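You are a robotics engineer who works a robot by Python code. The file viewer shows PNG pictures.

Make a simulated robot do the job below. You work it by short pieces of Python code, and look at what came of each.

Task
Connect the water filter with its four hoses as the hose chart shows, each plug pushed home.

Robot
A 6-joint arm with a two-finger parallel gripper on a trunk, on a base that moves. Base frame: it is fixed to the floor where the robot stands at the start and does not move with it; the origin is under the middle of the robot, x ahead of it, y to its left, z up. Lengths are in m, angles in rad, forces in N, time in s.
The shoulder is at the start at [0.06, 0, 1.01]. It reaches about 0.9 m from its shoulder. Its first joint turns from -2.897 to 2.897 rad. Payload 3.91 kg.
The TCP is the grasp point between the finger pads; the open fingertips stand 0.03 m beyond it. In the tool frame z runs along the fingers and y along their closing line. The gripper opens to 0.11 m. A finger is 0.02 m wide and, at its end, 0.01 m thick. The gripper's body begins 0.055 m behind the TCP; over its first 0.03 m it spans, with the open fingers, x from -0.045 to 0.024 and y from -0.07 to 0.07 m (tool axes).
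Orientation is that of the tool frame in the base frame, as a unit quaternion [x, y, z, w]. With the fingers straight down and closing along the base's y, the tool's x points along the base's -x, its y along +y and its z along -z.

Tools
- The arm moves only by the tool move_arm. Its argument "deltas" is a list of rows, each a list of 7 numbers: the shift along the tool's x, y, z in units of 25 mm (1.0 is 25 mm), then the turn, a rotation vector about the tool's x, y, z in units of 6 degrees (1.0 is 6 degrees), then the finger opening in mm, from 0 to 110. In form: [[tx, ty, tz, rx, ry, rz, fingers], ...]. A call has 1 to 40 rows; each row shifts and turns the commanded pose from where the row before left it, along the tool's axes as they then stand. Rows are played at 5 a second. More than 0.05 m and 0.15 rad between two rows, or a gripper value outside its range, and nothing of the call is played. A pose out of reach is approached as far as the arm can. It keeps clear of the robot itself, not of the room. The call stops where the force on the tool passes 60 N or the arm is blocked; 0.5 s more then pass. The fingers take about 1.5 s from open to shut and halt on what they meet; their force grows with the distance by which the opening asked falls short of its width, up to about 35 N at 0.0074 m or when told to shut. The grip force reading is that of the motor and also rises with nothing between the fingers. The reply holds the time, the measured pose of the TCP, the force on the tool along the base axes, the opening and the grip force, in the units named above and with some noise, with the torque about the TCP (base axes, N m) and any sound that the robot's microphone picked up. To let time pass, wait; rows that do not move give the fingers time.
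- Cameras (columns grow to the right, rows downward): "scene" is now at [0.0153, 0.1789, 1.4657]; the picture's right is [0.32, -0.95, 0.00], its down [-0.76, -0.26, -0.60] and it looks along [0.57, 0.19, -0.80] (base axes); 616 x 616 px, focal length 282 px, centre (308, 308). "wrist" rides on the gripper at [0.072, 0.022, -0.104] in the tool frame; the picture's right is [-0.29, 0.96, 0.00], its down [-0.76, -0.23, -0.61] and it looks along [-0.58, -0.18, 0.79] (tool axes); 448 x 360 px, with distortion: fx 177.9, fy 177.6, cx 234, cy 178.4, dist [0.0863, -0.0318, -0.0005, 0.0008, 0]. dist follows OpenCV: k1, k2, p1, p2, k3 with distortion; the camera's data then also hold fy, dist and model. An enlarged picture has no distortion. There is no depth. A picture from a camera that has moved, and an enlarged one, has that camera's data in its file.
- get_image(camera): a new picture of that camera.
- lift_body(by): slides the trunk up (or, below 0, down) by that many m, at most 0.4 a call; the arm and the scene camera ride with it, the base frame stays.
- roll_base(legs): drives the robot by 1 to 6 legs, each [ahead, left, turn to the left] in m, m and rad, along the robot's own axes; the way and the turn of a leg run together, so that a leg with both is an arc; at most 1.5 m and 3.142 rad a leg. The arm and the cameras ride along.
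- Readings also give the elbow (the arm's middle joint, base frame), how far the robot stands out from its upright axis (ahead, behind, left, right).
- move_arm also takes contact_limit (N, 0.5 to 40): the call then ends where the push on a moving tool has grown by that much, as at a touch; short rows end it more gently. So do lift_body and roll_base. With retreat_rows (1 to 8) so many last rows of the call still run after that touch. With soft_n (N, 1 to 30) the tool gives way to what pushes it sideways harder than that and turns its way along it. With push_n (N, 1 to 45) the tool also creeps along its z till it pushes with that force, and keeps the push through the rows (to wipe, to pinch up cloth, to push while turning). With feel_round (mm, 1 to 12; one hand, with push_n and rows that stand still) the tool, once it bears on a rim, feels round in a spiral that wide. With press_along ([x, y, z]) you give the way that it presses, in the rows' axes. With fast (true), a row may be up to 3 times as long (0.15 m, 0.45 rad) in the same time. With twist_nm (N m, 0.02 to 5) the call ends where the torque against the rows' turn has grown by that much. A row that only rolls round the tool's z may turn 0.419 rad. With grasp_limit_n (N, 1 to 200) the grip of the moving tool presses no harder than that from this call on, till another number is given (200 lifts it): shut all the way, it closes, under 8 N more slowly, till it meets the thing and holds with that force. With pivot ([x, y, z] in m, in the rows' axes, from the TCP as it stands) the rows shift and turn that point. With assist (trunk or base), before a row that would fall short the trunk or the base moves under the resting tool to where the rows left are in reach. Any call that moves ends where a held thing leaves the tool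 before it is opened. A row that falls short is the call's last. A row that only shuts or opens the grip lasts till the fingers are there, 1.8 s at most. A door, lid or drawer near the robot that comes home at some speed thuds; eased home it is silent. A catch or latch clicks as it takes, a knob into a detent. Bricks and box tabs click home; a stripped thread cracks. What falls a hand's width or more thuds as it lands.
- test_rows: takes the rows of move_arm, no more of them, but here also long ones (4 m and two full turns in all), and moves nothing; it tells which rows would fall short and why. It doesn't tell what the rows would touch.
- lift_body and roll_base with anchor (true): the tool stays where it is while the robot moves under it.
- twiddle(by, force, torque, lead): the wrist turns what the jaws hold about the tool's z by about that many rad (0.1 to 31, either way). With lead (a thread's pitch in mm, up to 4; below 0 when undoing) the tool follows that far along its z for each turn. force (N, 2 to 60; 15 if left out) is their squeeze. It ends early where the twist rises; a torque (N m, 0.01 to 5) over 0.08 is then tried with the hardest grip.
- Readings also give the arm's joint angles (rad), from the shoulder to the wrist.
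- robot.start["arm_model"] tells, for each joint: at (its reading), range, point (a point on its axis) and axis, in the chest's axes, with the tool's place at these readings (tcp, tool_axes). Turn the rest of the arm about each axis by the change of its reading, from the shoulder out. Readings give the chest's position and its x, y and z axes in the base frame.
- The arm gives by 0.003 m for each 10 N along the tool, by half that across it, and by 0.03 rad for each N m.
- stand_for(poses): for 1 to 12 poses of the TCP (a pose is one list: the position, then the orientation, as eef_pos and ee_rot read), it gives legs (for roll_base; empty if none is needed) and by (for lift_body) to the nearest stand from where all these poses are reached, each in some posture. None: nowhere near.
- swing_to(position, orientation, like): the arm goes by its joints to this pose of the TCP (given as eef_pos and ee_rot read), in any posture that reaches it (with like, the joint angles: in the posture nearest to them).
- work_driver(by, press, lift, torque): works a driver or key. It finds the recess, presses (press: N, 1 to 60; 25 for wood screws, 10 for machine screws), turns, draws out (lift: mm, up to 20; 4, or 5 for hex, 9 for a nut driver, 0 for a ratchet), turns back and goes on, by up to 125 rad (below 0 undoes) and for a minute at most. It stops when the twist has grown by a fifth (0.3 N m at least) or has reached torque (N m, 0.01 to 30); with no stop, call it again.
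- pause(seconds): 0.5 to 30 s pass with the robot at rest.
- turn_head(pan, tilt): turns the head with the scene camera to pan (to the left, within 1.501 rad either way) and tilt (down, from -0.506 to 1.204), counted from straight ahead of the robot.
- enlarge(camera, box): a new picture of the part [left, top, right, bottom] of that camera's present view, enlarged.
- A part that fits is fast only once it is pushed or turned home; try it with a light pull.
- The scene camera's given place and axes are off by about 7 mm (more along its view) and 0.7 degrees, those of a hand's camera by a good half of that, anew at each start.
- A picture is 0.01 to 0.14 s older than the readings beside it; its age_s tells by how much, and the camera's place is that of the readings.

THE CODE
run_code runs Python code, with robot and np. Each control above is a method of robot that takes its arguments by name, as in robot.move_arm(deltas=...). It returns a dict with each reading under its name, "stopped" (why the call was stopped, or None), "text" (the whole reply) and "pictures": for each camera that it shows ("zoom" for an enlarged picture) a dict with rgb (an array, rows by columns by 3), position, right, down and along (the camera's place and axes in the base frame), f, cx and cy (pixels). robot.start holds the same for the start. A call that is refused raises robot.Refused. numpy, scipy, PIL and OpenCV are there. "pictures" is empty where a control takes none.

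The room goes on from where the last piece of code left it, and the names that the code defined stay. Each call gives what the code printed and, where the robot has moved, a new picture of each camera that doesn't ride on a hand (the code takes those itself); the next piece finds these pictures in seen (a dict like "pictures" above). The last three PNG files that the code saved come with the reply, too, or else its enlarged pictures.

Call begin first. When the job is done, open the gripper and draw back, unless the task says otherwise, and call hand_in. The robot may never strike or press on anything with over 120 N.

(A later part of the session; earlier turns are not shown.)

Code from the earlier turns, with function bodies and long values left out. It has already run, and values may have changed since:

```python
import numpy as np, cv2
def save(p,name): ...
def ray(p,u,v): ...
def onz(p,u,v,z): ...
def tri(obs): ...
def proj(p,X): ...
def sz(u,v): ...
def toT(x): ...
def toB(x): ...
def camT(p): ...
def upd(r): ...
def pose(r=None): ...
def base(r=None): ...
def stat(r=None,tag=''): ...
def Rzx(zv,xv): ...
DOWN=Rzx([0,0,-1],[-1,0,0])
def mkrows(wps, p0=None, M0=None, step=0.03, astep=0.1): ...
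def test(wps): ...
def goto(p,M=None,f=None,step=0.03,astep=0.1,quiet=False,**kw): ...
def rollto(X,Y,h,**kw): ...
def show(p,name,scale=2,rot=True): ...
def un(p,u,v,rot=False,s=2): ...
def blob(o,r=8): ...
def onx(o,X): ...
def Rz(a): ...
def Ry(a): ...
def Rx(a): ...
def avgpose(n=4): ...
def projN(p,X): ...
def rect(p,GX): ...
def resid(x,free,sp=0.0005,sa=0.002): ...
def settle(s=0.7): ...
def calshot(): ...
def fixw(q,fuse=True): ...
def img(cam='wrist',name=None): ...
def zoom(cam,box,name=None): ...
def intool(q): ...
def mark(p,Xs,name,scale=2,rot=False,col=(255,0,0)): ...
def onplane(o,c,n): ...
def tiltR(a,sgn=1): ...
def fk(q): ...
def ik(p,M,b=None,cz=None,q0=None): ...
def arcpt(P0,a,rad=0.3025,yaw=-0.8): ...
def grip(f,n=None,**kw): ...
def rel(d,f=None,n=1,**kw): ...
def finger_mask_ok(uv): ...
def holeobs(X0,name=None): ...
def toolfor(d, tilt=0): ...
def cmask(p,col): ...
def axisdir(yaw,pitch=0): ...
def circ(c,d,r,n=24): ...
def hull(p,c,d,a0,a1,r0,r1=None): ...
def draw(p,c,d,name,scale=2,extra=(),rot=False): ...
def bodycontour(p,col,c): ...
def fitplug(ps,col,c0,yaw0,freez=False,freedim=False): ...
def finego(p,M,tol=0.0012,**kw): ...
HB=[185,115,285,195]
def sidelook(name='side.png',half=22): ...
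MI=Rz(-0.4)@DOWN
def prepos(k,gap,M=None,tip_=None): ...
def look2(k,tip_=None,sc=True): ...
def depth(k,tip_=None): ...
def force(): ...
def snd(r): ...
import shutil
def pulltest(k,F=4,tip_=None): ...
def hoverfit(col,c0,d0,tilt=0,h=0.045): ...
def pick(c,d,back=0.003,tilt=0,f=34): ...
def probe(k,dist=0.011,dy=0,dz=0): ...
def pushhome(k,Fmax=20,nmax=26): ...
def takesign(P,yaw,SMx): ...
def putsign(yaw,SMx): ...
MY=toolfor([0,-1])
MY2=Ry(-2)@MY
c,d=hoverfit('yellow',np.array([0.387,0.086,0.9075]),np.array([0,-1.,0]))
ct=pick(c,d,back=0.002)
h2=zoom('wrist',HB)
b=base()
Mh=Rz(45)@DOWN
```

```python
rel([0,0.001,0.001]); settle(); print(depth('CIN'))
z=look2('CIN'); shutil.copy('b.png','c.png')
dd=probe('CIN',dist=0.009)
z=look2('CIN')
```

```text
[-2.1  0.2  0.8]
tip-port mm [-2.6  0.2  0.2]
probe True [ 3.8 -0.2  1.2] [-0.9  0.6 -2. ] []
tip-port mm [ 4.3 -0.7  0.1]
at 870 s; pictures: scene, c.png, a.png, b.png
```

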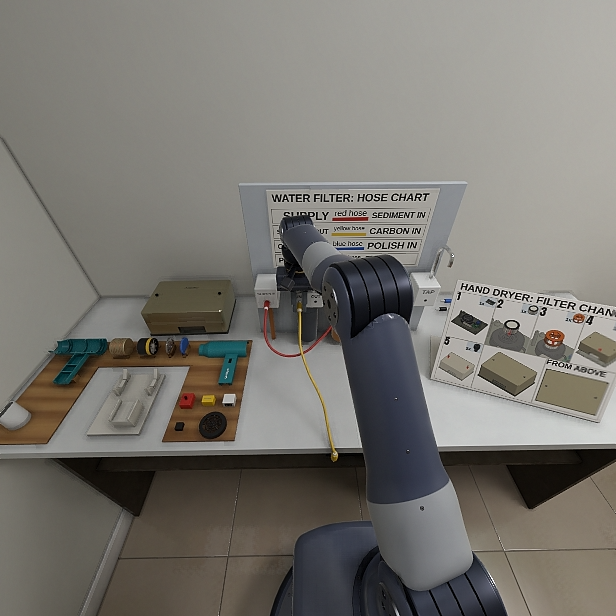

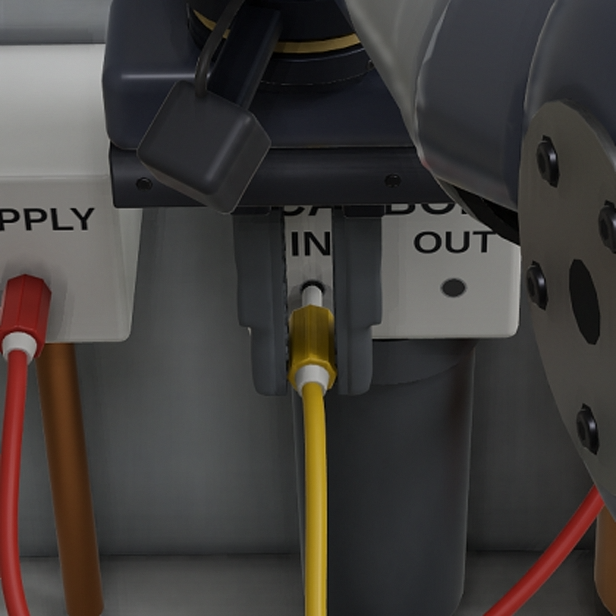

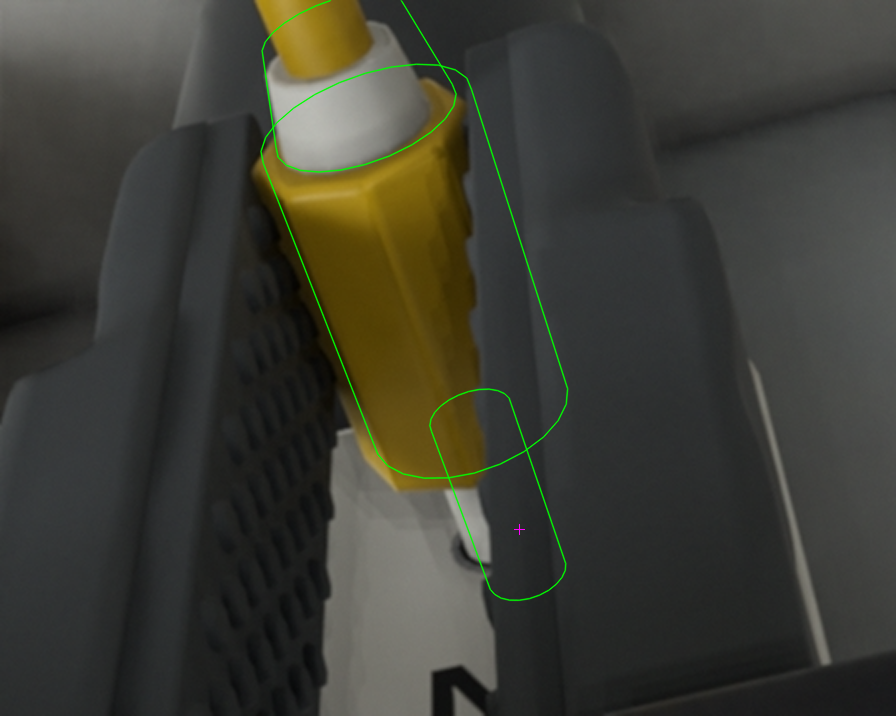

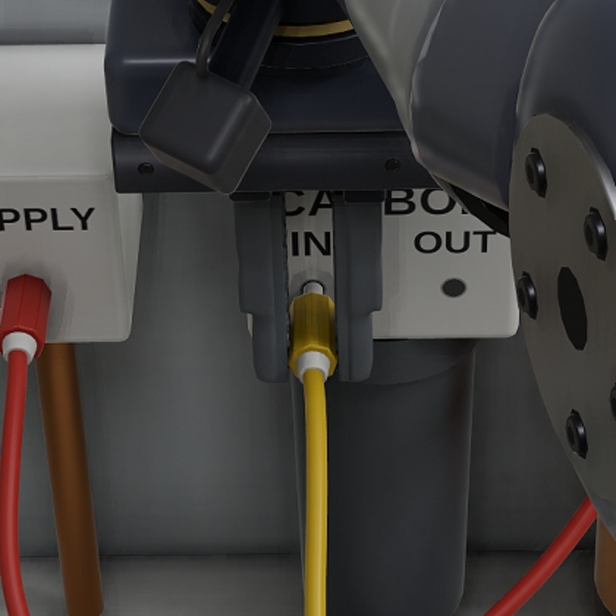

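```python
ok=pushhome('CIN'); print(ok)
if ok:
    pulltest('CIN')
    grip(30,4); rel([-0.003,0,0.05],n=5); settle()
    z=zoom('wrist',[190,90,290,170]); show(z,'a.png')
    goto([0.04,0.95,1.15],DOWN,f=44); settle()
    w=img('wrist'); show(w,'w.png',rot=False)
```

```text
[ 4.3  1.2 -0.5] [-4.6  0.4 -0.8] [] 
[ 7.6 -0.3 -0.8] [-3.1  0.6 -1.6] [] 
[7.4 0.9 0.1] [-2.1 -1.  -2.1] [] 
[ 8.2 -0.2 -0.8] [-6.   0.4 -0.9] [] 
[ 8.8 -0.2 -0.8] [-7.6  0.1 -0.6] [] 
[11.3  0.1  0. ] [-10.2   0.   -0.6] [] 
[11.  -0.4 -0.9] [-12.9   0.7  -0.7] [] 
[13.2 -0.3  0.8] [-10.1  -0.4   0.3] [] 
[15.1 -1.4 -0.9] [-10.   -2.7  -0.8] ['heard: snap'] 
[15.6 -1.4 -0.9] [-12.    0.1  -0.5] [] 
[15.  -0.8  0.1] [-15.7  -0.   -0.2] [] 
[14.9 -0.7  0.1] [-21.1  -0.1  -0.6] [] 
True
relax [14.9 -0.7  0.2] [-3.8  0.1  0.8]
pull [14.9 -0.8  0.2] [ 0.1 -0.9  3. ]
pull [14.9 -0.7  0.3] [1.4 0.6 2.5]
pull [14.8 -0.7  0.3] [ 6.   0.4 -0.3]
rest [14.8 -0.7  0.2] [-0.4  0.1  1. ]
 p [0.0405 0.9489 1.1488] z [ 0.005 -0.003 -1.   ] x [-1.    -0.002 -0.005] F [ 0.  -0.1  0.7] w 0.0438 gf 0.0 q [-0.06  0.09  0.    1.85 -0.    1.2   0.04] stop None
at 895 s; pictures: scene, a.png, w.png
```

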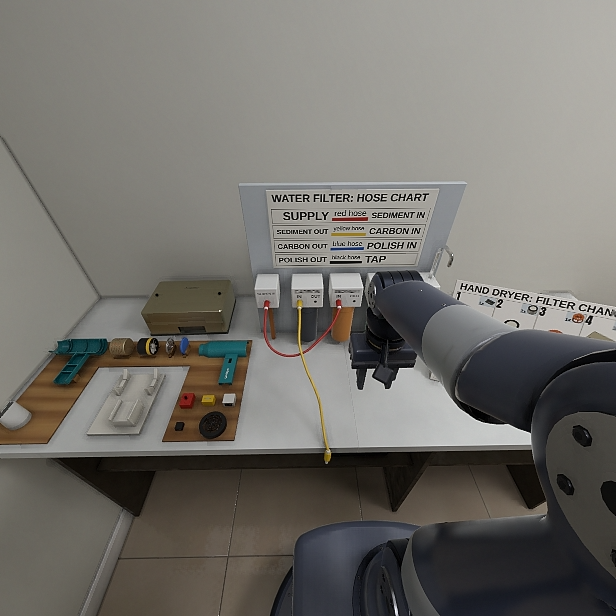

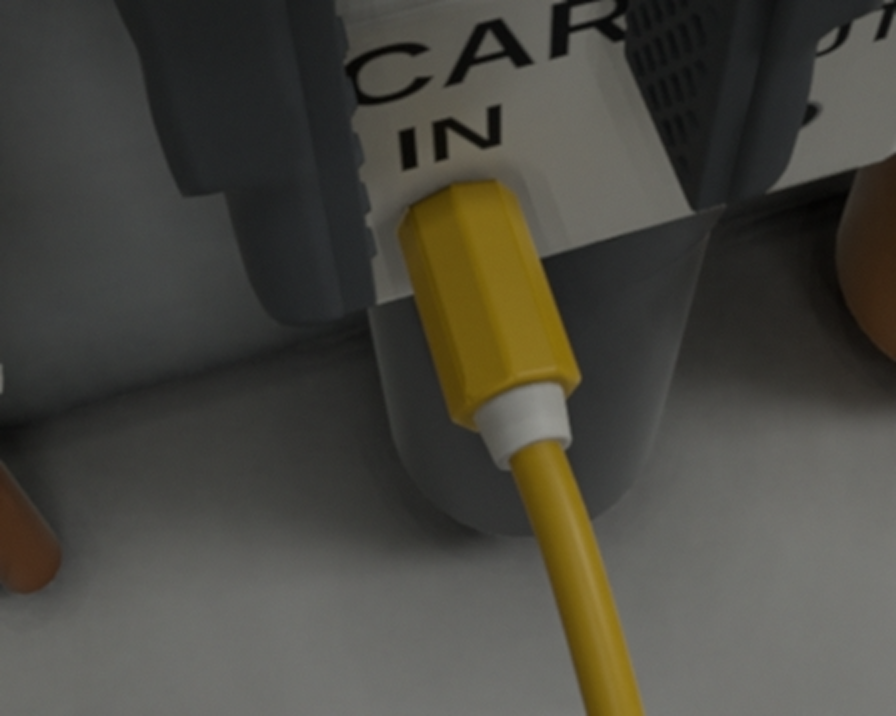

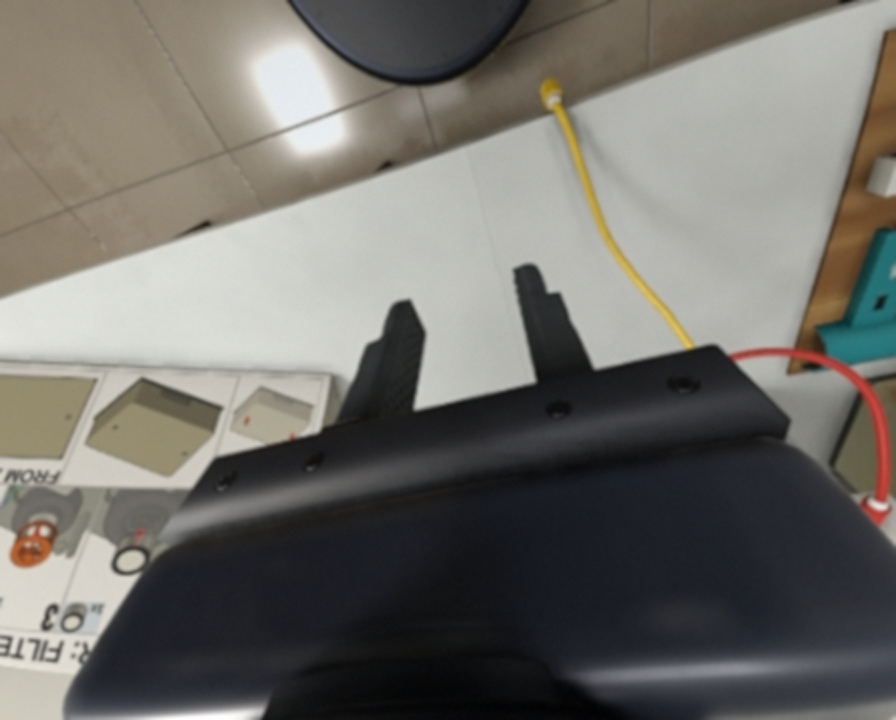

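```python
s7=camT(seen['scene'])
c0,e=tri([un(w,551,92),(s7,327,456)]); print(c0,e)
goto([0.04,0.95,1.2],DOWN)
rollto(-0.40,1.25,0.0)
goto([c0[0],c0[1]+0.01,1.10],MY,f=70)
goto([c0[0],c0[1]+0.015,0.96],MY); settle()
def zat(X,hw=50):
    w=img('wrist'); uv=proj(w,X); return zoom('wrist',[uv[0]-hw,uv[1]-0.8*hw,uv[0]+hw,uv[1]+0.8*hw])
q1=zat(c0); show(q1,'a.png',rot=False)
goto([c0[0]+0.01,c0[1],0.98],Rz(-165)@DOWN); settle()
q2=zat(c0); show(q2,'b.png',rot=False)
```

```text
[-0.0003  1.0359  0.892 ] [0.0029, 0.0029]
 p [0.0392 0.9516 1.1994] z [ 0.005 -0.003 -1.   ] x [-1.    -0.002 -0.005] F [1.1 0.3 0.6] w 0.0438 gf 0.0 q [-0.06  0.03  0.    1.75 -0.    1.36  0.04] stop None
base [-0.4013  1.249   0.0046] None
 p [0.0006 1.0474 1.1   ] z [-0.002 -0.003 -1.   ] x [-0.     1.    -0.003] F [-0.6  0.1  0.3] w 0.0701 gf 0.1 q [ 0.54  0.39  0.    1.66 -0.    1.09  1.03] stop None
 p [-0.0003  1.0498  0.9597] z [-0.002 -0.003 -1.   ] x [-0.     1.    -0.003] F [-0.2 -0.1  0.3] w 0.0701 gf 0.0 q [ 0.54  0.67  0.    1.78 -0.    0.69  1.04] stop None
 p [0.008  1.0365 0.9785] z [ 0.006  0.007 -1.   ] x [0.967 0.254 0.007] F [-0.2  0.6  0.1] w 0.0701 gf 0.0 q [0.56 0.65 0.   1.72 0.01 0.77 2.31] stop None
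at 908 s; pictures: scene, a.png, b.png
```

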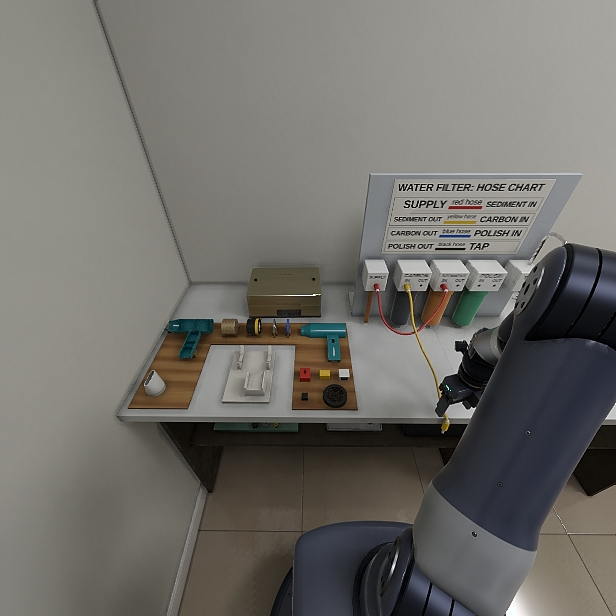

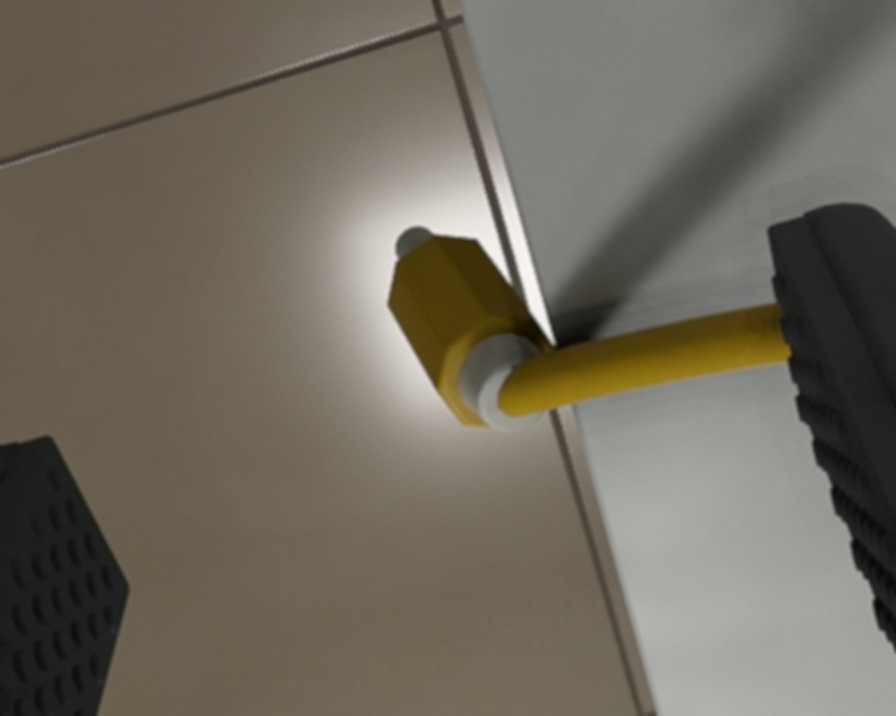

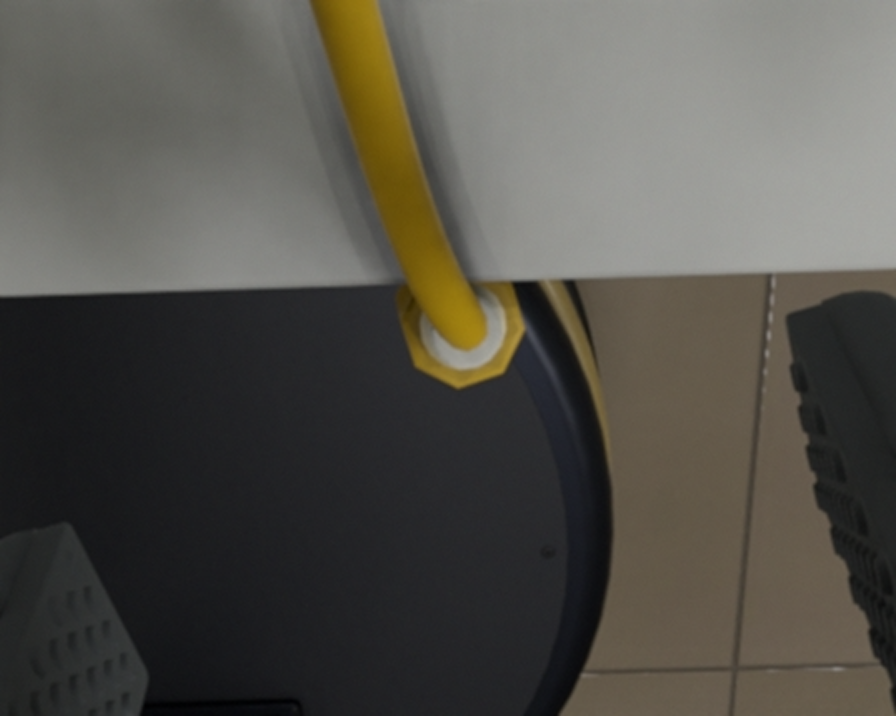

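```python
print('collar',tri([un(q1,505,400),un(q2,465,332)]))
def curve3d(pa,ptsa,pb,ptsb):
    out=[]
    for u in ptsa:
        best=None
        for t in np.linspace(-0.5,1.5,81):
            v=np.array(ptsb[0])*(1-t)+np.array(ptsb[1])*t
            X,e=tri([un(pa,*u),un(pb,*v)])
            if best is None or e[0]<best[1]: best=(X,e[0])
        out.append(best)
    return out
for o in curve3d(q1,[(560,378),(650,358),(770,335)],q2,[(432,270),(345,0)]): print(o)
print('edge',onz(*un(q2,200,291),0.9),onz(*un(q2,700,275),0.9))
```

```text
collar (array([0.0057, 1.0342, 0.901 ]), [0.0008, 0.0008])
(array([0.0121, 1.037 , 0.9059]), 0.0001)
(array([0.0226, 1.0391, 0.9108]), 0.0)
(array([0.0351, 1.0414, 0.9176]), 0.0001)
edge [0.0126 1.0666 0.9   ] [0.0119 1.0059 0.9   ]
at 908 s; pictures: none, as the robot has not moved
```

```python
Mq=Rz(-169)@DOWN
finego([0.025,1.0385,0.955],Mq,f=30,step=0.01)
goto([0.025,1.0385,0.933],Mq,step=0.004,contact_limit=3)
grip(0,6,grasp_limit_n=12); settle(); stat()
show(zoom('wrist',HB),'a.png',rot=False)
goto([0.02,1.038,1.0],Mq,step=0.008)
goto([0.06,0.96,1.0],Rz(-140)@DOWN,step=0.008,astep=0.05)
goto([0.11,0.90,0.995],Rz(-110)@DOWN,step=0.008,astep=0.05); settle()
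show(img('wrist'),'w.png',rot=False)
```

```text
p [0.0272 1.0377 0.932 ] z [-0.006 -0.    -1.   ] x [ 0.981  0.193 -0.006] F [-0.3 -0.2  0.1] w 0.03 gf 0.1 q [ 0.53  0.79  0.    1.67 -0.    0.69  2.42] stop None
 p [0.0274 1.0377 0.9322] z [-0.006 -0.    -1.   ] x [ 0.981  0.193 -0.006] F [-1.  -0.3 -0.5] w 0.0057 gf 11.2 q [ 0.53  0.79  0.    1.67 -0.    0.69  2.42] stop None
 p [0.0186 1.0375 1.    ] z [ 0.  0. -1.] x [0.982 0.189 0.   ] F [ 0.1 -0.  -1.2] w 0.0057 gf 10.9 q [0.54 0.62 0.   1.68 0.   0.84 2.41] stop None
 p [0.0588 0.9599 1.0013] z [ 0.  0. -1.] x [0.769 0.64  0.   ] F [ 0.1 -0.8 -0.2] w 0.0057 gf 11.5 q [0.63 0.78 0.   1.4  0.   0.97 1.82] stop None
 p [0.1098 0.9012 0.9934] z [ 0.001  0.002 -1.   ] x [0.342 0.94  0.002] F [-0.2 -0.9  0.1] w 0.0057 gf 11.6 q [0.66 0.96 0.   1.06 0.   1.12 1.25] stop None
at 924 s; pictures: scene, a.png, w.png
```

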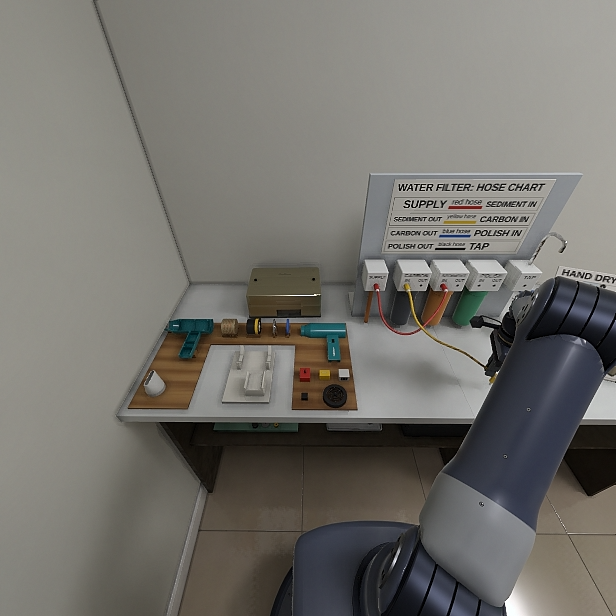

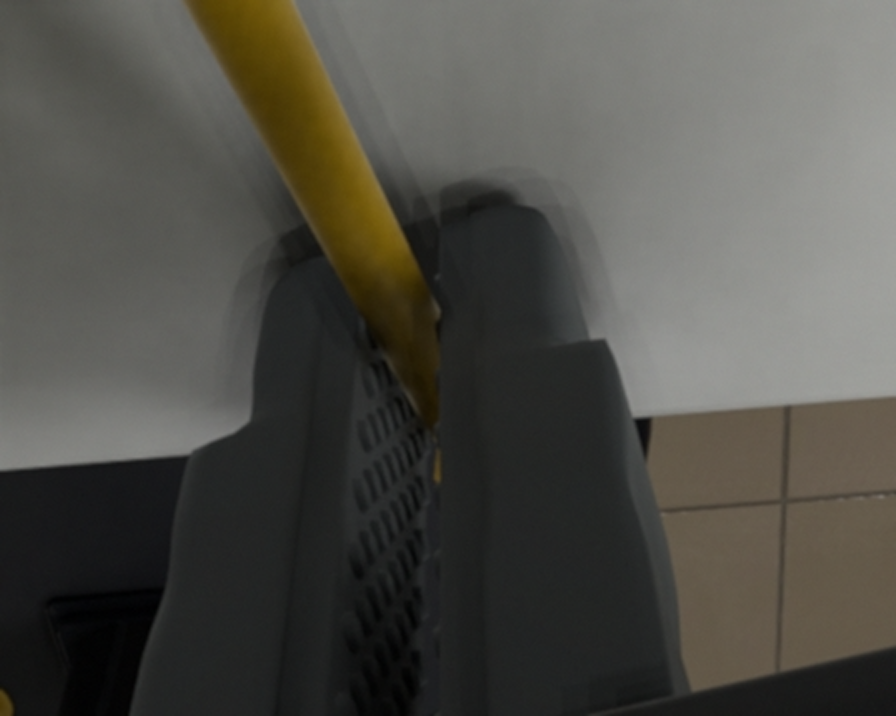

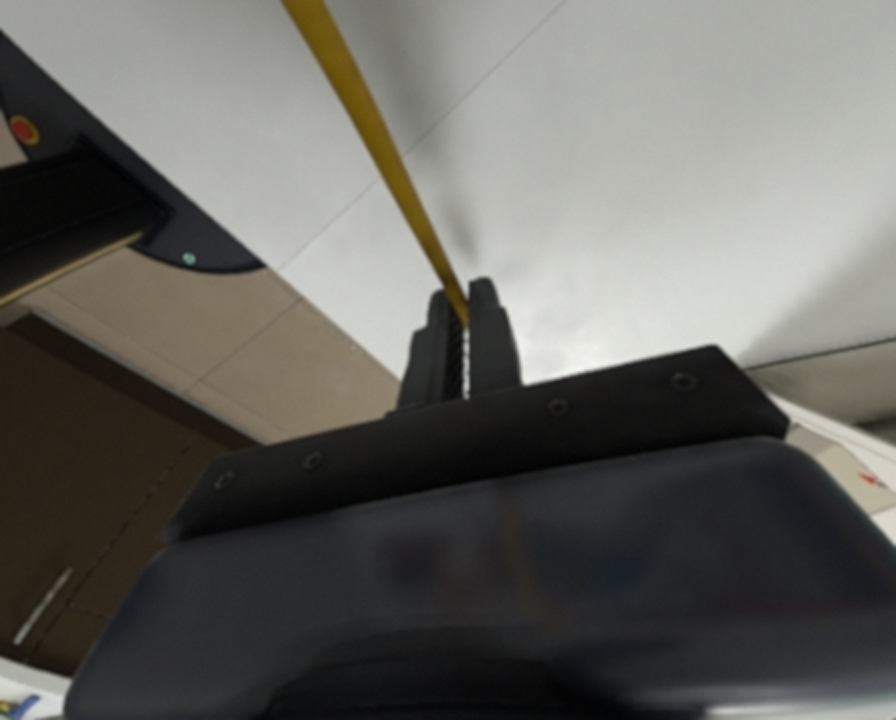

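```python
Mq=Rz(-105)@DOWN
goto([0.115,0.89,0.975],Mq,step=0.005)
goto([0.125,0.925,0.935],Mq,step=0.004,contact_limit=3); settle()
grip(36,8,grasp_limit_n=200); settle(1.0)
show(zoom('wrist',[175,100,305,204]),'a.png',rot=False)
rel([0,-0.02,0.045],n=5); settle(2.0)
w=img('wrist'); show(w,'w.png',rot=False)
```

```text
p [0.1161 0.8895 0.9761] z [-0.001 -0.004 -1.   ] x [ 0.25   0.968 -0.004] F [-0.6  1.3  1.7] w 0.0057 gf 11.0 q [ 0.67  1.02  0.    1.01 -0.    1.11  1.16] stop None
 p [0.1185 0.8944 0.9726] z [-0.   -0.01 -1.  ] x [ 0.252  0.968 -0.01 ] F [ 0.4 -0.8  3.9] w 0.0057 gf 10.8 q [ 0.66  1.01  0.    1.03 -0.01  1.09  1.17] stop stopped in row 4: the force on the tool changed by as much as was asked; the commanded pose now lies on the row's line, as far along as the tool got
at 934 s; pictures: scene, a.png, w.png
```

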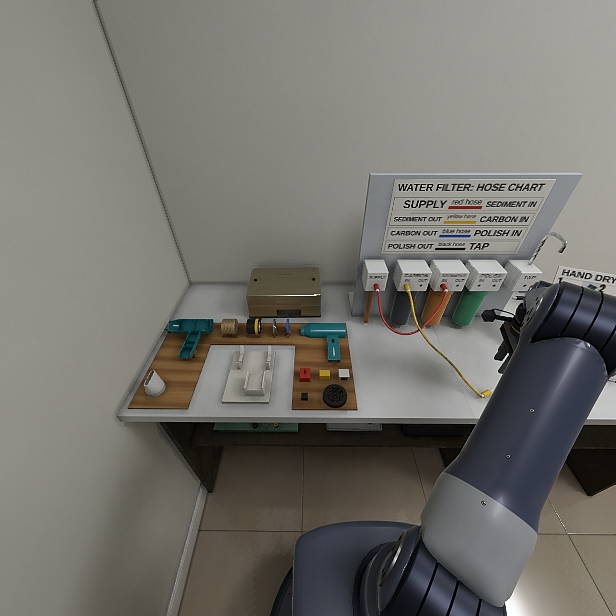

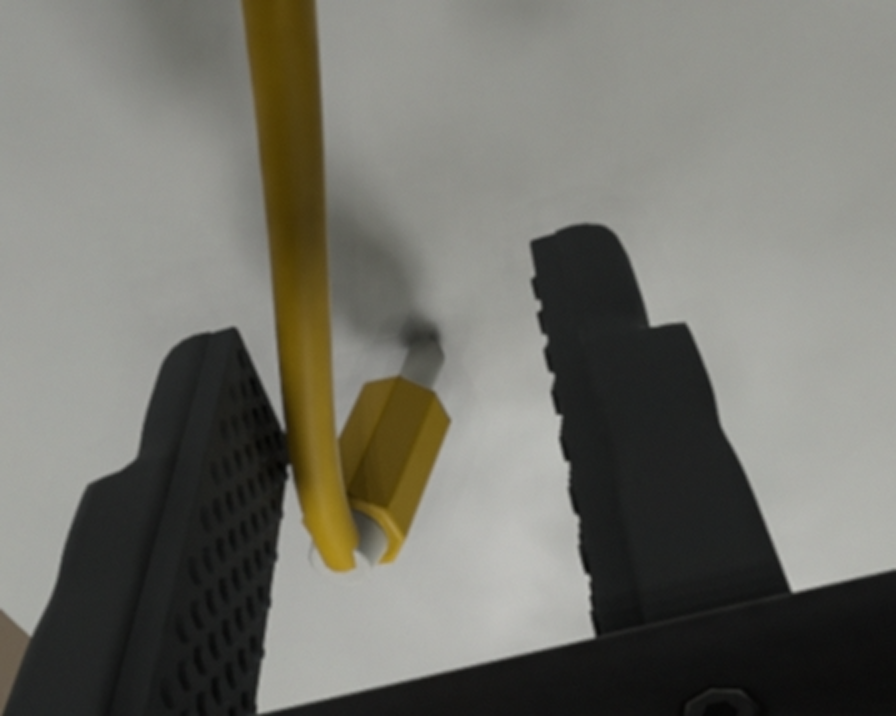

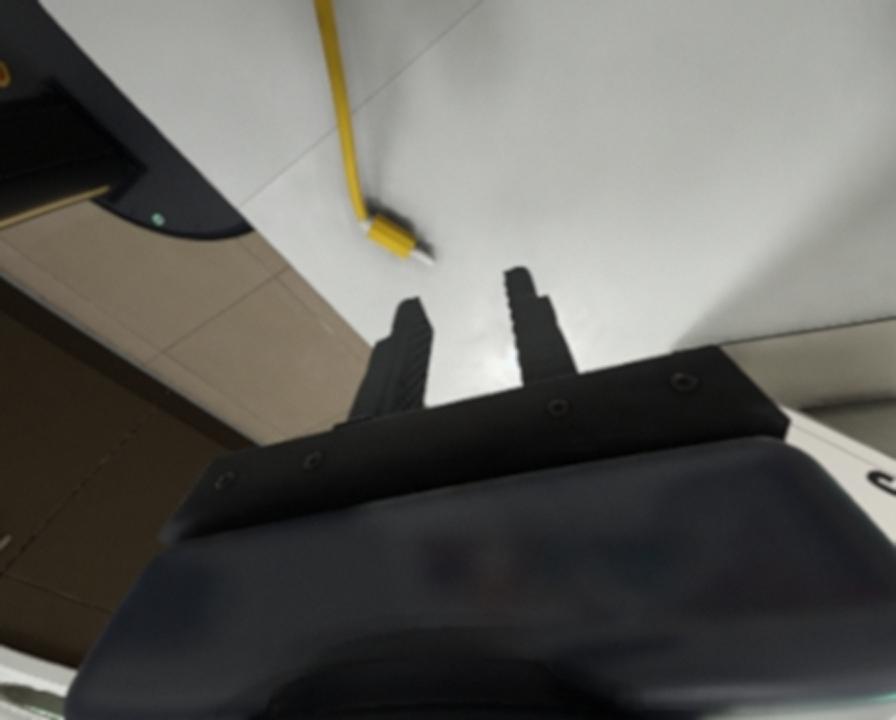

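```python
a=onz(*un(w,366,222),0.9075); b_=onz(*un(w,434,262),0.9075); c0=onz(*un(w,392,236),0.9075); d0=(b_-a)/np.linalg.norm(b_-a); print(c0,d0)
goto([0.02,1.12,1.25],Rz(-60)@DOWN,f=44)
goto([0.0,1.25,1.27],DOWN)
rollto(-0.33,0.785,0.0)
goto([c0[0],c0[1],1.15],toolfor(d0))
c,d=hoverfit('yellow',c0,d0)
```

```text
[0.0818 0.9012 0.9075] [ 0.4347 -0.9006  0.    ]
 p [0.0176 1.1215 1.2493] z [ 0.003 -0.003 -1.   ] x [-0.498  0.867 -0.004] F [-0.4 -0.6  0.1] w 0.0442 gf 0.0 q [0.35 0.21 0.   1.42 0.   1.51 0.7 ] stop None
 p [-0.0001  1.2483  1.2719] z [ 0.005  0.005 -1.   ] x [-1.    -0.004 -0.005] F [ 0.5 -0.5 -0.6] w 0.0442 gf 0.2 q [ 0.02  0.09  0.    1.47  0.    1.57 -0.02] stop None
base [-0.3304  0.7885  0.0026] None
 p [0.0817 0.9034 1.1504] z [-0.006  0.002 -1.   ] x [-0.435  0.9    0.004] F [-0.1 -0.5  0.3] w 0.0442 gf 0.0 q [-0.31  0.26  0.    1.66  0.    1.23  1.43] stop None
fit [ 0.0806  0.9009  0.9093 -1.1483 -0.0295  0.0255  0.0076] yaw -65.8 rms px 1.8
 p [0.0975 0.8663 0.9764] z [ 0.001 -0.009 -1.   ] x [-0.431  0.902 -0.009] F [0.9 0.1 0. ] w 0.0442 gf 0.1 q [-0.21  0.6   0.    1.83 -0.01  0.71  1.35] stop None
at 950 s; pictures: scene, a.png, b.png
```

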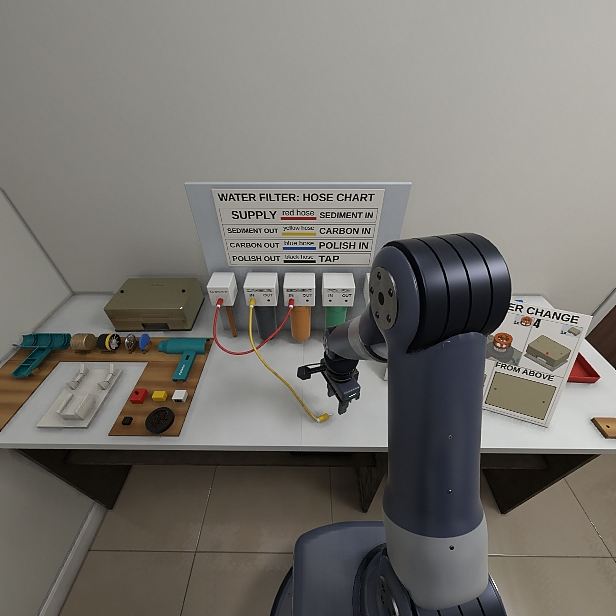

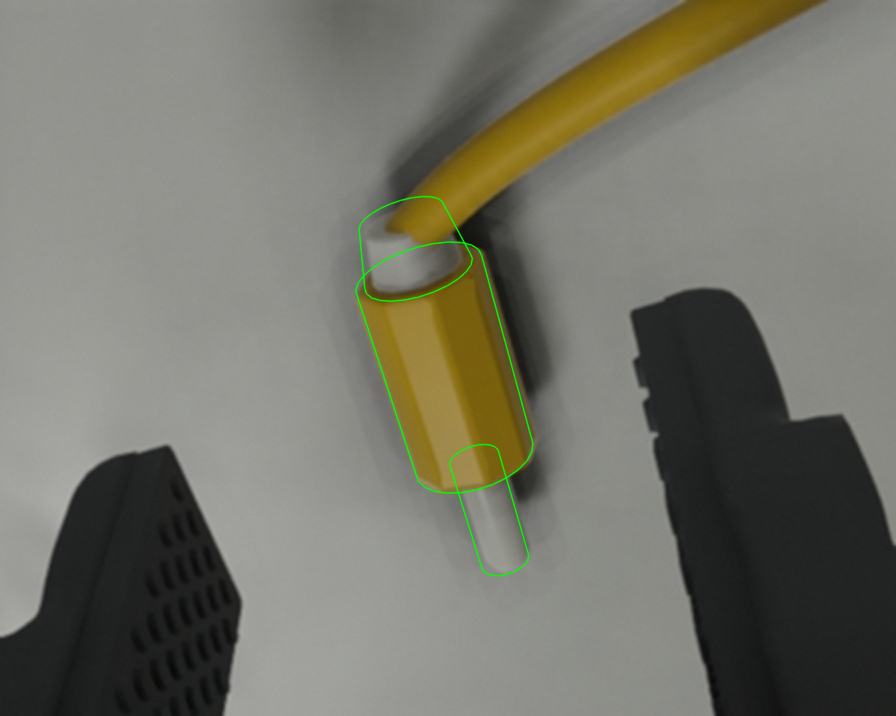

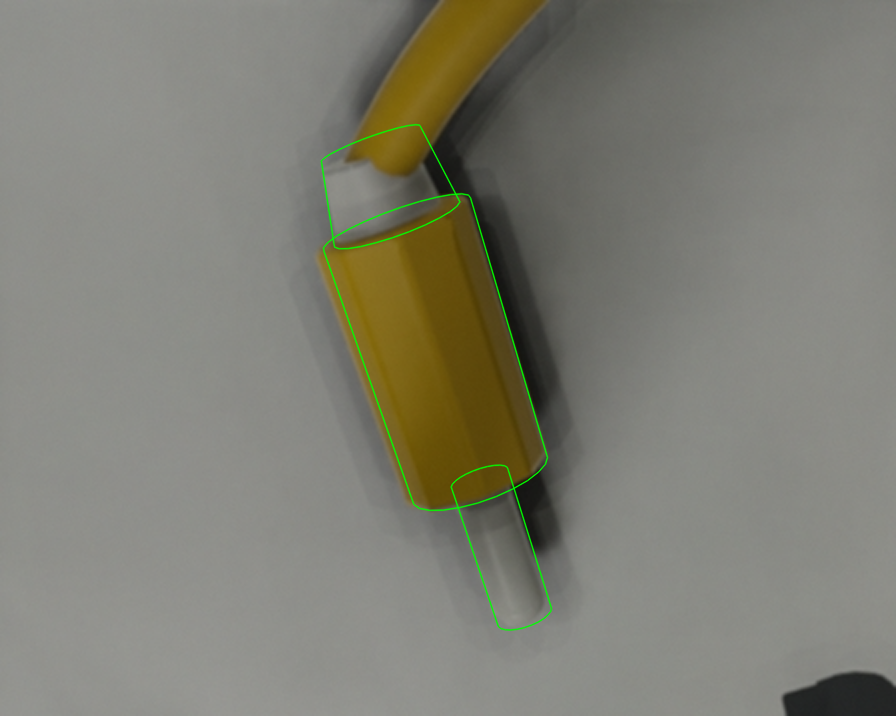

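```python
ct=pick(c,d,back=0.002,f=30)
rel([0,0,0.04],n=4); settle()
h2=zoom('wrist',HB); draw(intool(h2),np.array([-0.003,0.0008,0.0235]),np.array([-1.,0,0]),'c.png')
goto([0.15,0.90,1.08],Rz(-40)@DOWN,step=0.01,astep=0.05)
goto([0.27,0.94,1.125],MI,step=0.01,astep=0.05); settle()
tip=np.array([-0.0283+ct[0],0.0014,0.0217])
finego(prepos('SOUT',0.003),MI,step=0.004,contact_limit=3); settle(); stat(); print(depth('SOUT'))
z=look2('SOUT')
```

```text
p [0.0798 0.9015 0.9307] z [ 0.  0. -1.] x [-0.413  0.911  0.   ] F [0.6 0.9 0.3] w 0.0303 gf 0.0 q [-0.31  0.7   0.    1.88  0.    0.56  1.46] stop stopped in row 12: the force on the tool changed by as much as was asked; the commanded pose now lies on the row's line, as far along as the tool got
 p [0.0798 0.9025 0.9294] z [ 0.008  0.004 -1.   ] x [-0.411  0.912  0.   ] F [2.1 0.5 1.8] w 0.0147 gf 22.5 q [-0.31  0.7   0.    1.88  0.    0.55  1.46] stop None
plug in tool [-0.0018 -0.0001  0.0219]
 p [0.1517 0.9002 1.0809] z [-0.002 -0.002 -1.   ] x [-0.764  0.646  0.   ] F [-0.1 -0.4  0. ] w 0.0147 gf 22.7 q [-0.26  0.51  0.    1.54  0.    1.08  0.96] stop None
 p [0.2703 0.9404 1.1268] z [ 0.006  0.002 -1.   ] x [-1.     0.009 -0.006] F [ 1.4 -0.  -0.9] w 0.0147 gf 23.3 q [-0.27  0.77  0.    0.97  0.    1.39  0.28] stop None
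 p [0.3039 0.9421 1.1199] z [-0.004 -0.001 -1.   ] x [-1.     0.007  0.004] F [ 0.2  0.5 -0.2] w 0.0147 gf 22.5 q [-0.26  0.88  0.    0.8   0.    1.46  0.27] stop None
[-2.5  0.  -1.9]
tip-port mm [-2.4 -0.1 -1.3]
at 972 s; pictures: scene, c.png, a.png, b.png
```

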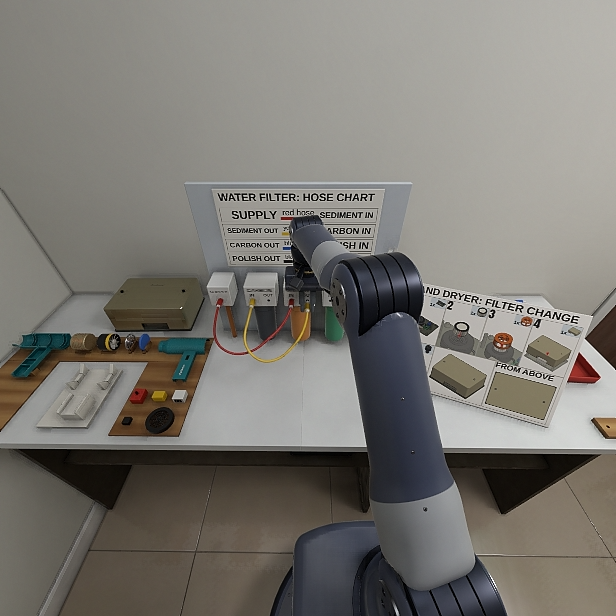

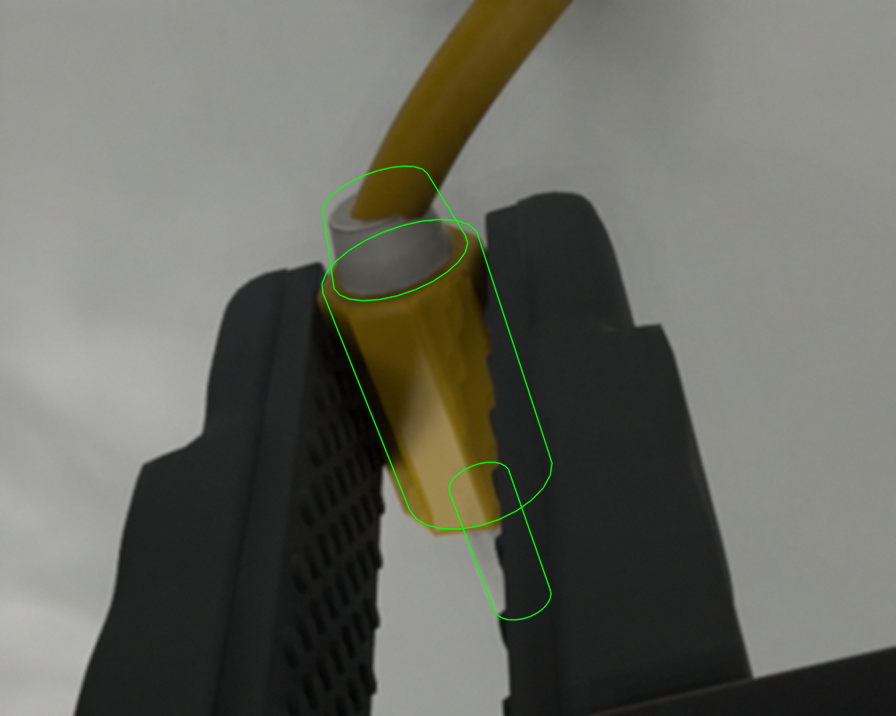

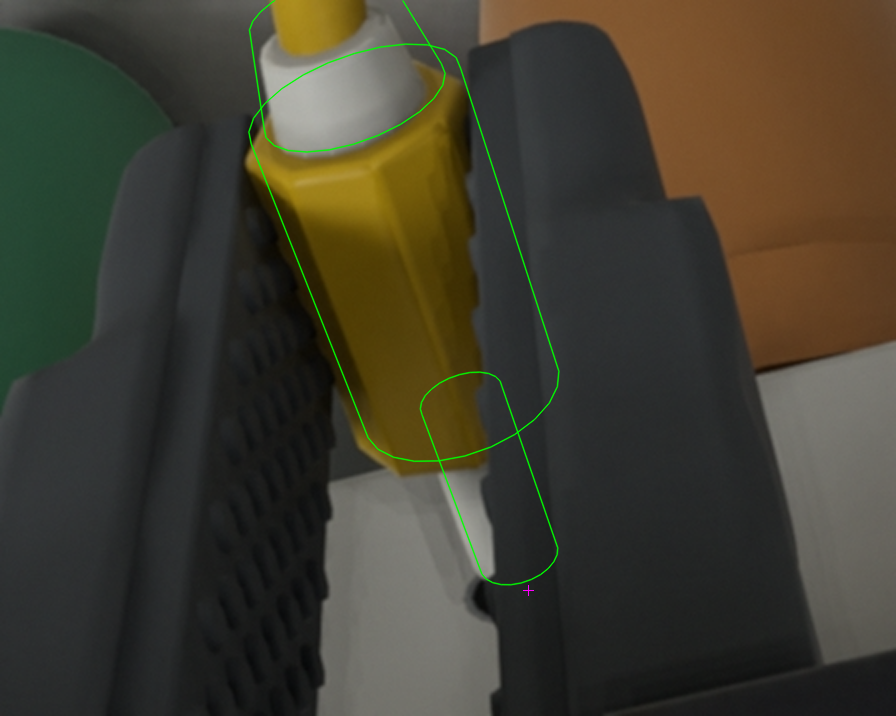

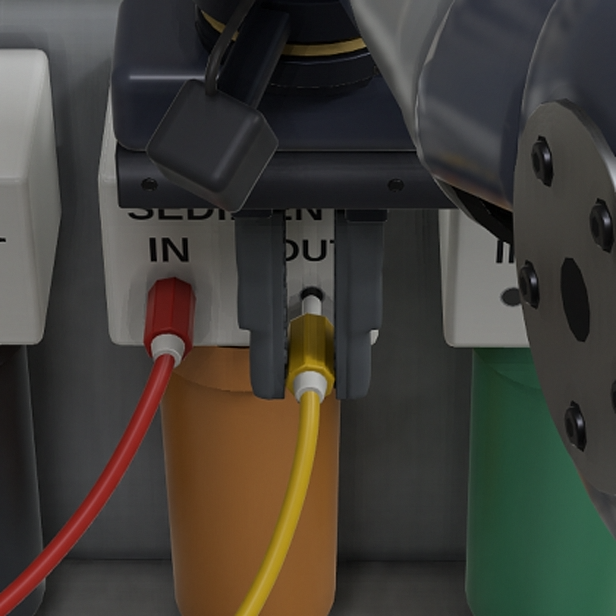

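```python
def finish(k):
    ok=pushhome(k); print('snap',ok)
    if ok:
        pulltest(k)
        grip(27,4); p,M=pose(); rel(-M[:,2]*0.05+[-0.003,0,0],n=5); settle()
        z=zoom('wrist',[190,90,290,170]); show(z,'a.png')
    return ok
rel([0,0,0.001]); settle(); print(depth('SOUT'))
dd=probe('SOUT',dist=0.009)
if dd>2.5: ok=finish('SOUT')
else: look2('SOUT')
```

```text
[-4.5 -0.4  0.7]
probe True [ 3.  -0.9 -0.8] [-0.5  0.5 -0.8] []
[ 3.4 -0.8 -0.7] [-4.9  0.9  0.9] [] 
[ 6.  -1.7  0.8] [-3.6  0.8  0.7] [] 
[ 7.9 -0.7  0.6] [-4.2  0.   0.5] [] 
[ 9.1 -1.1  1.7] [-7.4 -2.1 -0.5] [] 
[ 8.6 -0.4  0.6] [-9.5 -0.3  0.8] [] 
[ 8.7 -0.5  0.6] [-10.    0.9   0.2] [] 
[ 9.4 -0.5  1.3] [-13.1   0.4   0.2] [] 
[12.7 -0.4  1.1] [-11.   -1.3   3.3] ['heard: snap'] 
[14.1 -0.9  1.2] [-12.9   0.1   0.7] [] 
[14.1 -0.8  1.1] [-16.2  -0.3  -0.8] [] 
[14.1 -0.9  1.1] [-18.2   0.8  -2. ] [] 
[14.2 -0.8  1. ] [-23.2  -0.5   0.3] [] 
snap True
relax [14.1 -0.9  1. ] [-2.2  0.1 -0.1]
pull [14.2 -0.9  1. ] [-0.1 -0.3 -0.7]
pull [14.1 -0.8  1.1] [2.5 0.9 0.1]
pull [14.3  0.2  0.1] [ 9.1  0.7 -1.1]
rest [14.3  0.2  0.1] [-2.3  0.   0.6]
at 996 s; pictures: scene, a.png
```

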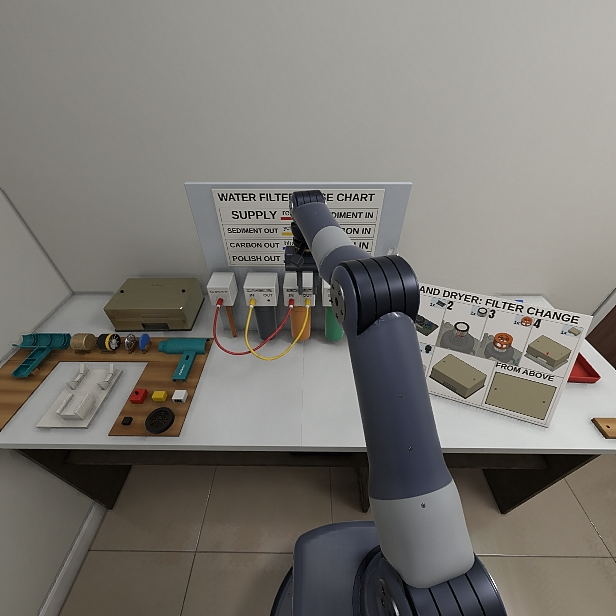

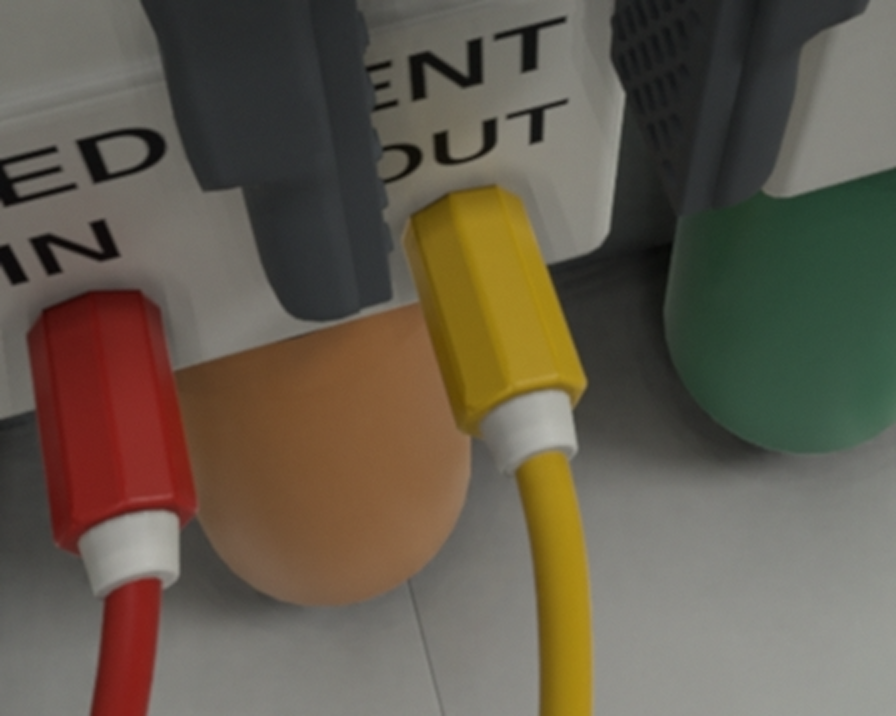

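```python
goto([0.05,0.80,1.27],DOWN,f=44)
upd(robot.roll_base(legs=[[-0.18,0,0]]))
rollto(-0.51,0.78,-1.57)
rollto(-0.50,-0.42,0.0)
rollto(0.15,-0.40,1.0)
b=base()
print(ik([0.536,0.11,0.935],MY2,q0=[0,0.8,0,1.3,0,1,2.4]))
goto([0.42,-0.02,1.15],Rz(-20)@DOWN,f=76)
goto([0.51,0.10,1.02],MY2)
goto([0.52,0.10,0.975],MY2,step=0.012); settle()
bz=zat([0.561,0.111,0.9075],60)
c,d,x=fitplug([bz],'blue',np.array([0.561,0.111,0.9075]),-np.pi/2)
draw(bz,c,d,'a.png',extra=[[0.610,y,0.9] for y in (0.09,0.11,0.13)]+[[0.5177,0.1219,0.9075]])
```

```text
p [0.0501 0.8027 1.2731] z [-0.003  0.003 -1.   ] x [-1.     0.     0.003] F [-0.1  0.3  0.3] w 0.0439 gf 0.1 q [-0.04  0.04  0.    1.52  0.    1.58  0.04] stop None
base [-0.5098  0.7867 -1.5594] None
base [-0.5012 -0.4171 -0.0114] None
base [ 0.1448 -0.3966  0.9946] None
(array([ 0.08,  1.07,  0.  ,  1.05, -0.03,  1.  ,  2.5 ]), 0.0, array([ 0.364, -0.105,  1.34 ]), array([0.529, 0.11 , 1.14 ]))
 p [ 0.4187 -0.0197  1.1494] z [-0.004 -0.002 -1.   ] x [-0.941  0.337  0.003] F [ 1.  -1.1  0. ] w 0.0758 gf 0.0 q [0.06 0.36 0.   1.53 0.   1.25 1.28] stop None
 p [0.5134 0.0999 1.0204] z [ 0.037 -0.001 -0.999] x [ 0.009  1.    -0.   ] F [-0.2  0.3 -1.3] w 0.0758 gf 0.0 q [ 0.06  0.89  0.    1.11 -0.04  1.12  2.53] stop None
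 p [0.5191 0.0983 0.9744] z [ 0.043  0.003 -0.999] x [-0.     1.     0.003] F [-0.  -0.1 -0.4] w 0.0758 gf 0.1 q [ 0.07  0.96  0.    1.12 -0.04  1.02  2.52] stop None
fit [ 0.5604  0.1098  0.9075 -1.5184 -0.      0.0255  0.0076] yaw -87.0 rms px 1.44
at 1030 s; pictures: scene, a.png
```

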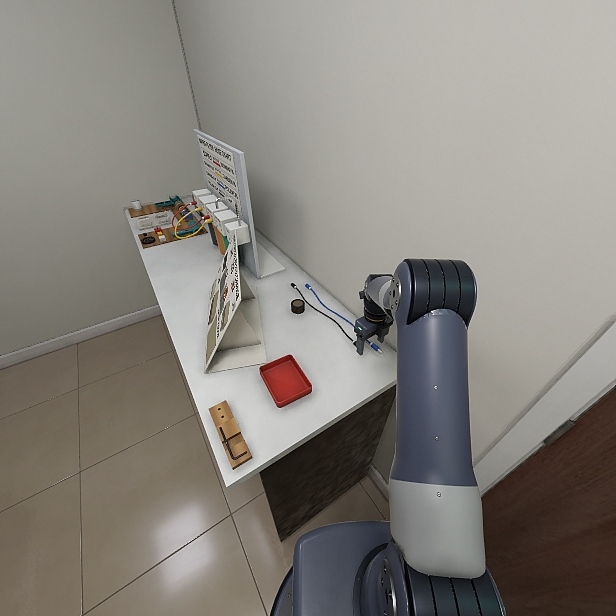

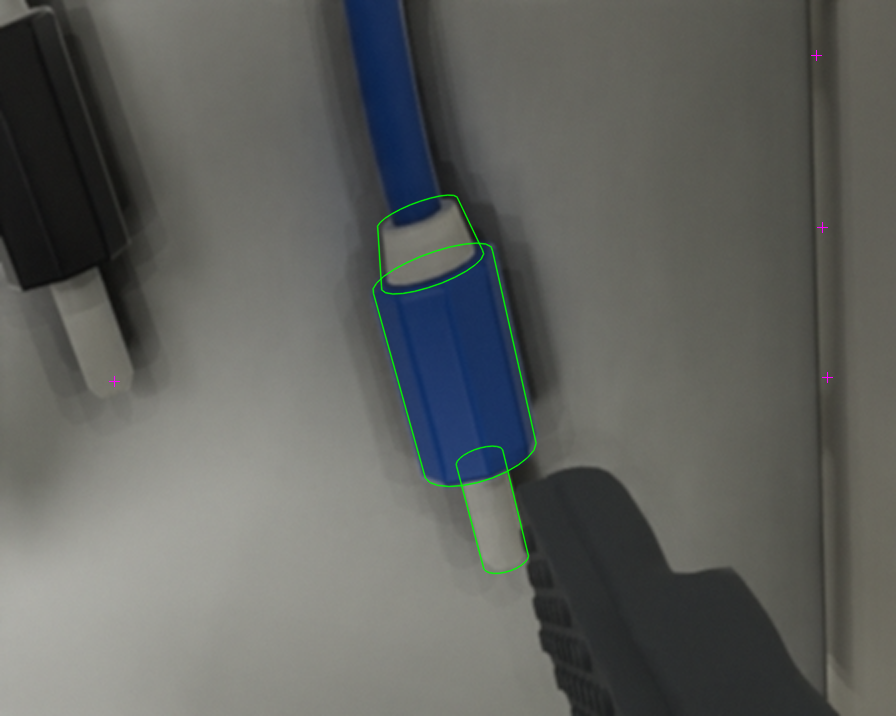

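```python
finego([0.533,0.1065,0.957],MY2,f=84,step=0.005,contact_limit=3); stat()
r=goto([0.533,0.1065,0.929],MY2,step=0.002,contact_limit=3); rel([0,0,0.0005])
grip(0,16); settle(); stat()
show(zoom('wrist',HB),'c.png',rot=False)
goto([0.527,0.085,0.938],MY,step=0.005)
goto([0.520,0.065,0.933],MY,step=0.005,contact_limit=3)
grip(34,4); rel([0,0,0.04],n=4); settle()
c,d=hoverfit('blue',np.array([0.52,0.067,0.9075]),np.array([0,-1.,0]))
```

```text
p [0.5327 0.1088 0.9565] z [ 0.029 -0.005 -1.   ] x [-0.003  1.    -0.005] F [ 0.  -0.4  0.3] w 0.0838 gf 0.1 q [ 0.08  1.03  0.    1.04 -0.03  1.05  2.5 ] stop None
 p [0.5335 0.1068 0.9323] z [ 0.031  0.005 -1.   ] x [-0.003  1.     0.005] F [-0.3 -0.4  0.1] w 0.0838 gf 0.0 q [ 0.08  1.07  0.    1.06 -0.03  0.99  2.5 ] stop stopped in row 14: the force on the tool changed by as much as was asked; the commanded pose now lies on the row's line, as far along as the tool got
 p [0.5323 0.1068 0.9323] z [ 0.032  0.003 -0.999] x [-0.003  1.     0.003] F [0.  0.1 0.5] w 0.0146 gf 35.0 q [ 0.08  1.07  0.    1.06 -0.03  0.99  2.5 ] stop None
 p [0.5265 0.0827 0.9366] z [ 0.004 -0.005 -1.   ] x [-0.003  1.    -0.005] F [0.1 0.3 0.3] w 0.0146 gf 35.0 q [ 0.1   1.02  0.    1.14 -0.    0.98  2.46] stop None
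 p [0.5203 0.0677 0.9338] z [-0.002  0.004 -1.   ] x [-0.002  1.     0.004] F [ 0.  -0.1 -0.6] w 0.0146 gf 35.4 q [0.12 0.99 0.   1.22 0.   0.93 2.44] stop None
fit [ 0.521   0.0728  0.9063 -1.5882 -0.0279  0.0255  0.0075] yaw -91.0 rms px 1.38
 p [0.5182 0.0261 0.9766] z [ 0.     0.004 -1.   ] x [-0.     1.     0.004] F [0.2 0.8 0.4] w 0.0444 gf 0.0 q [0.16 0.85 0.   1.34 0.   0.94 2.4 ] stop None
at 1057 s; pictures: scene, c.png, a.png, b.png
```

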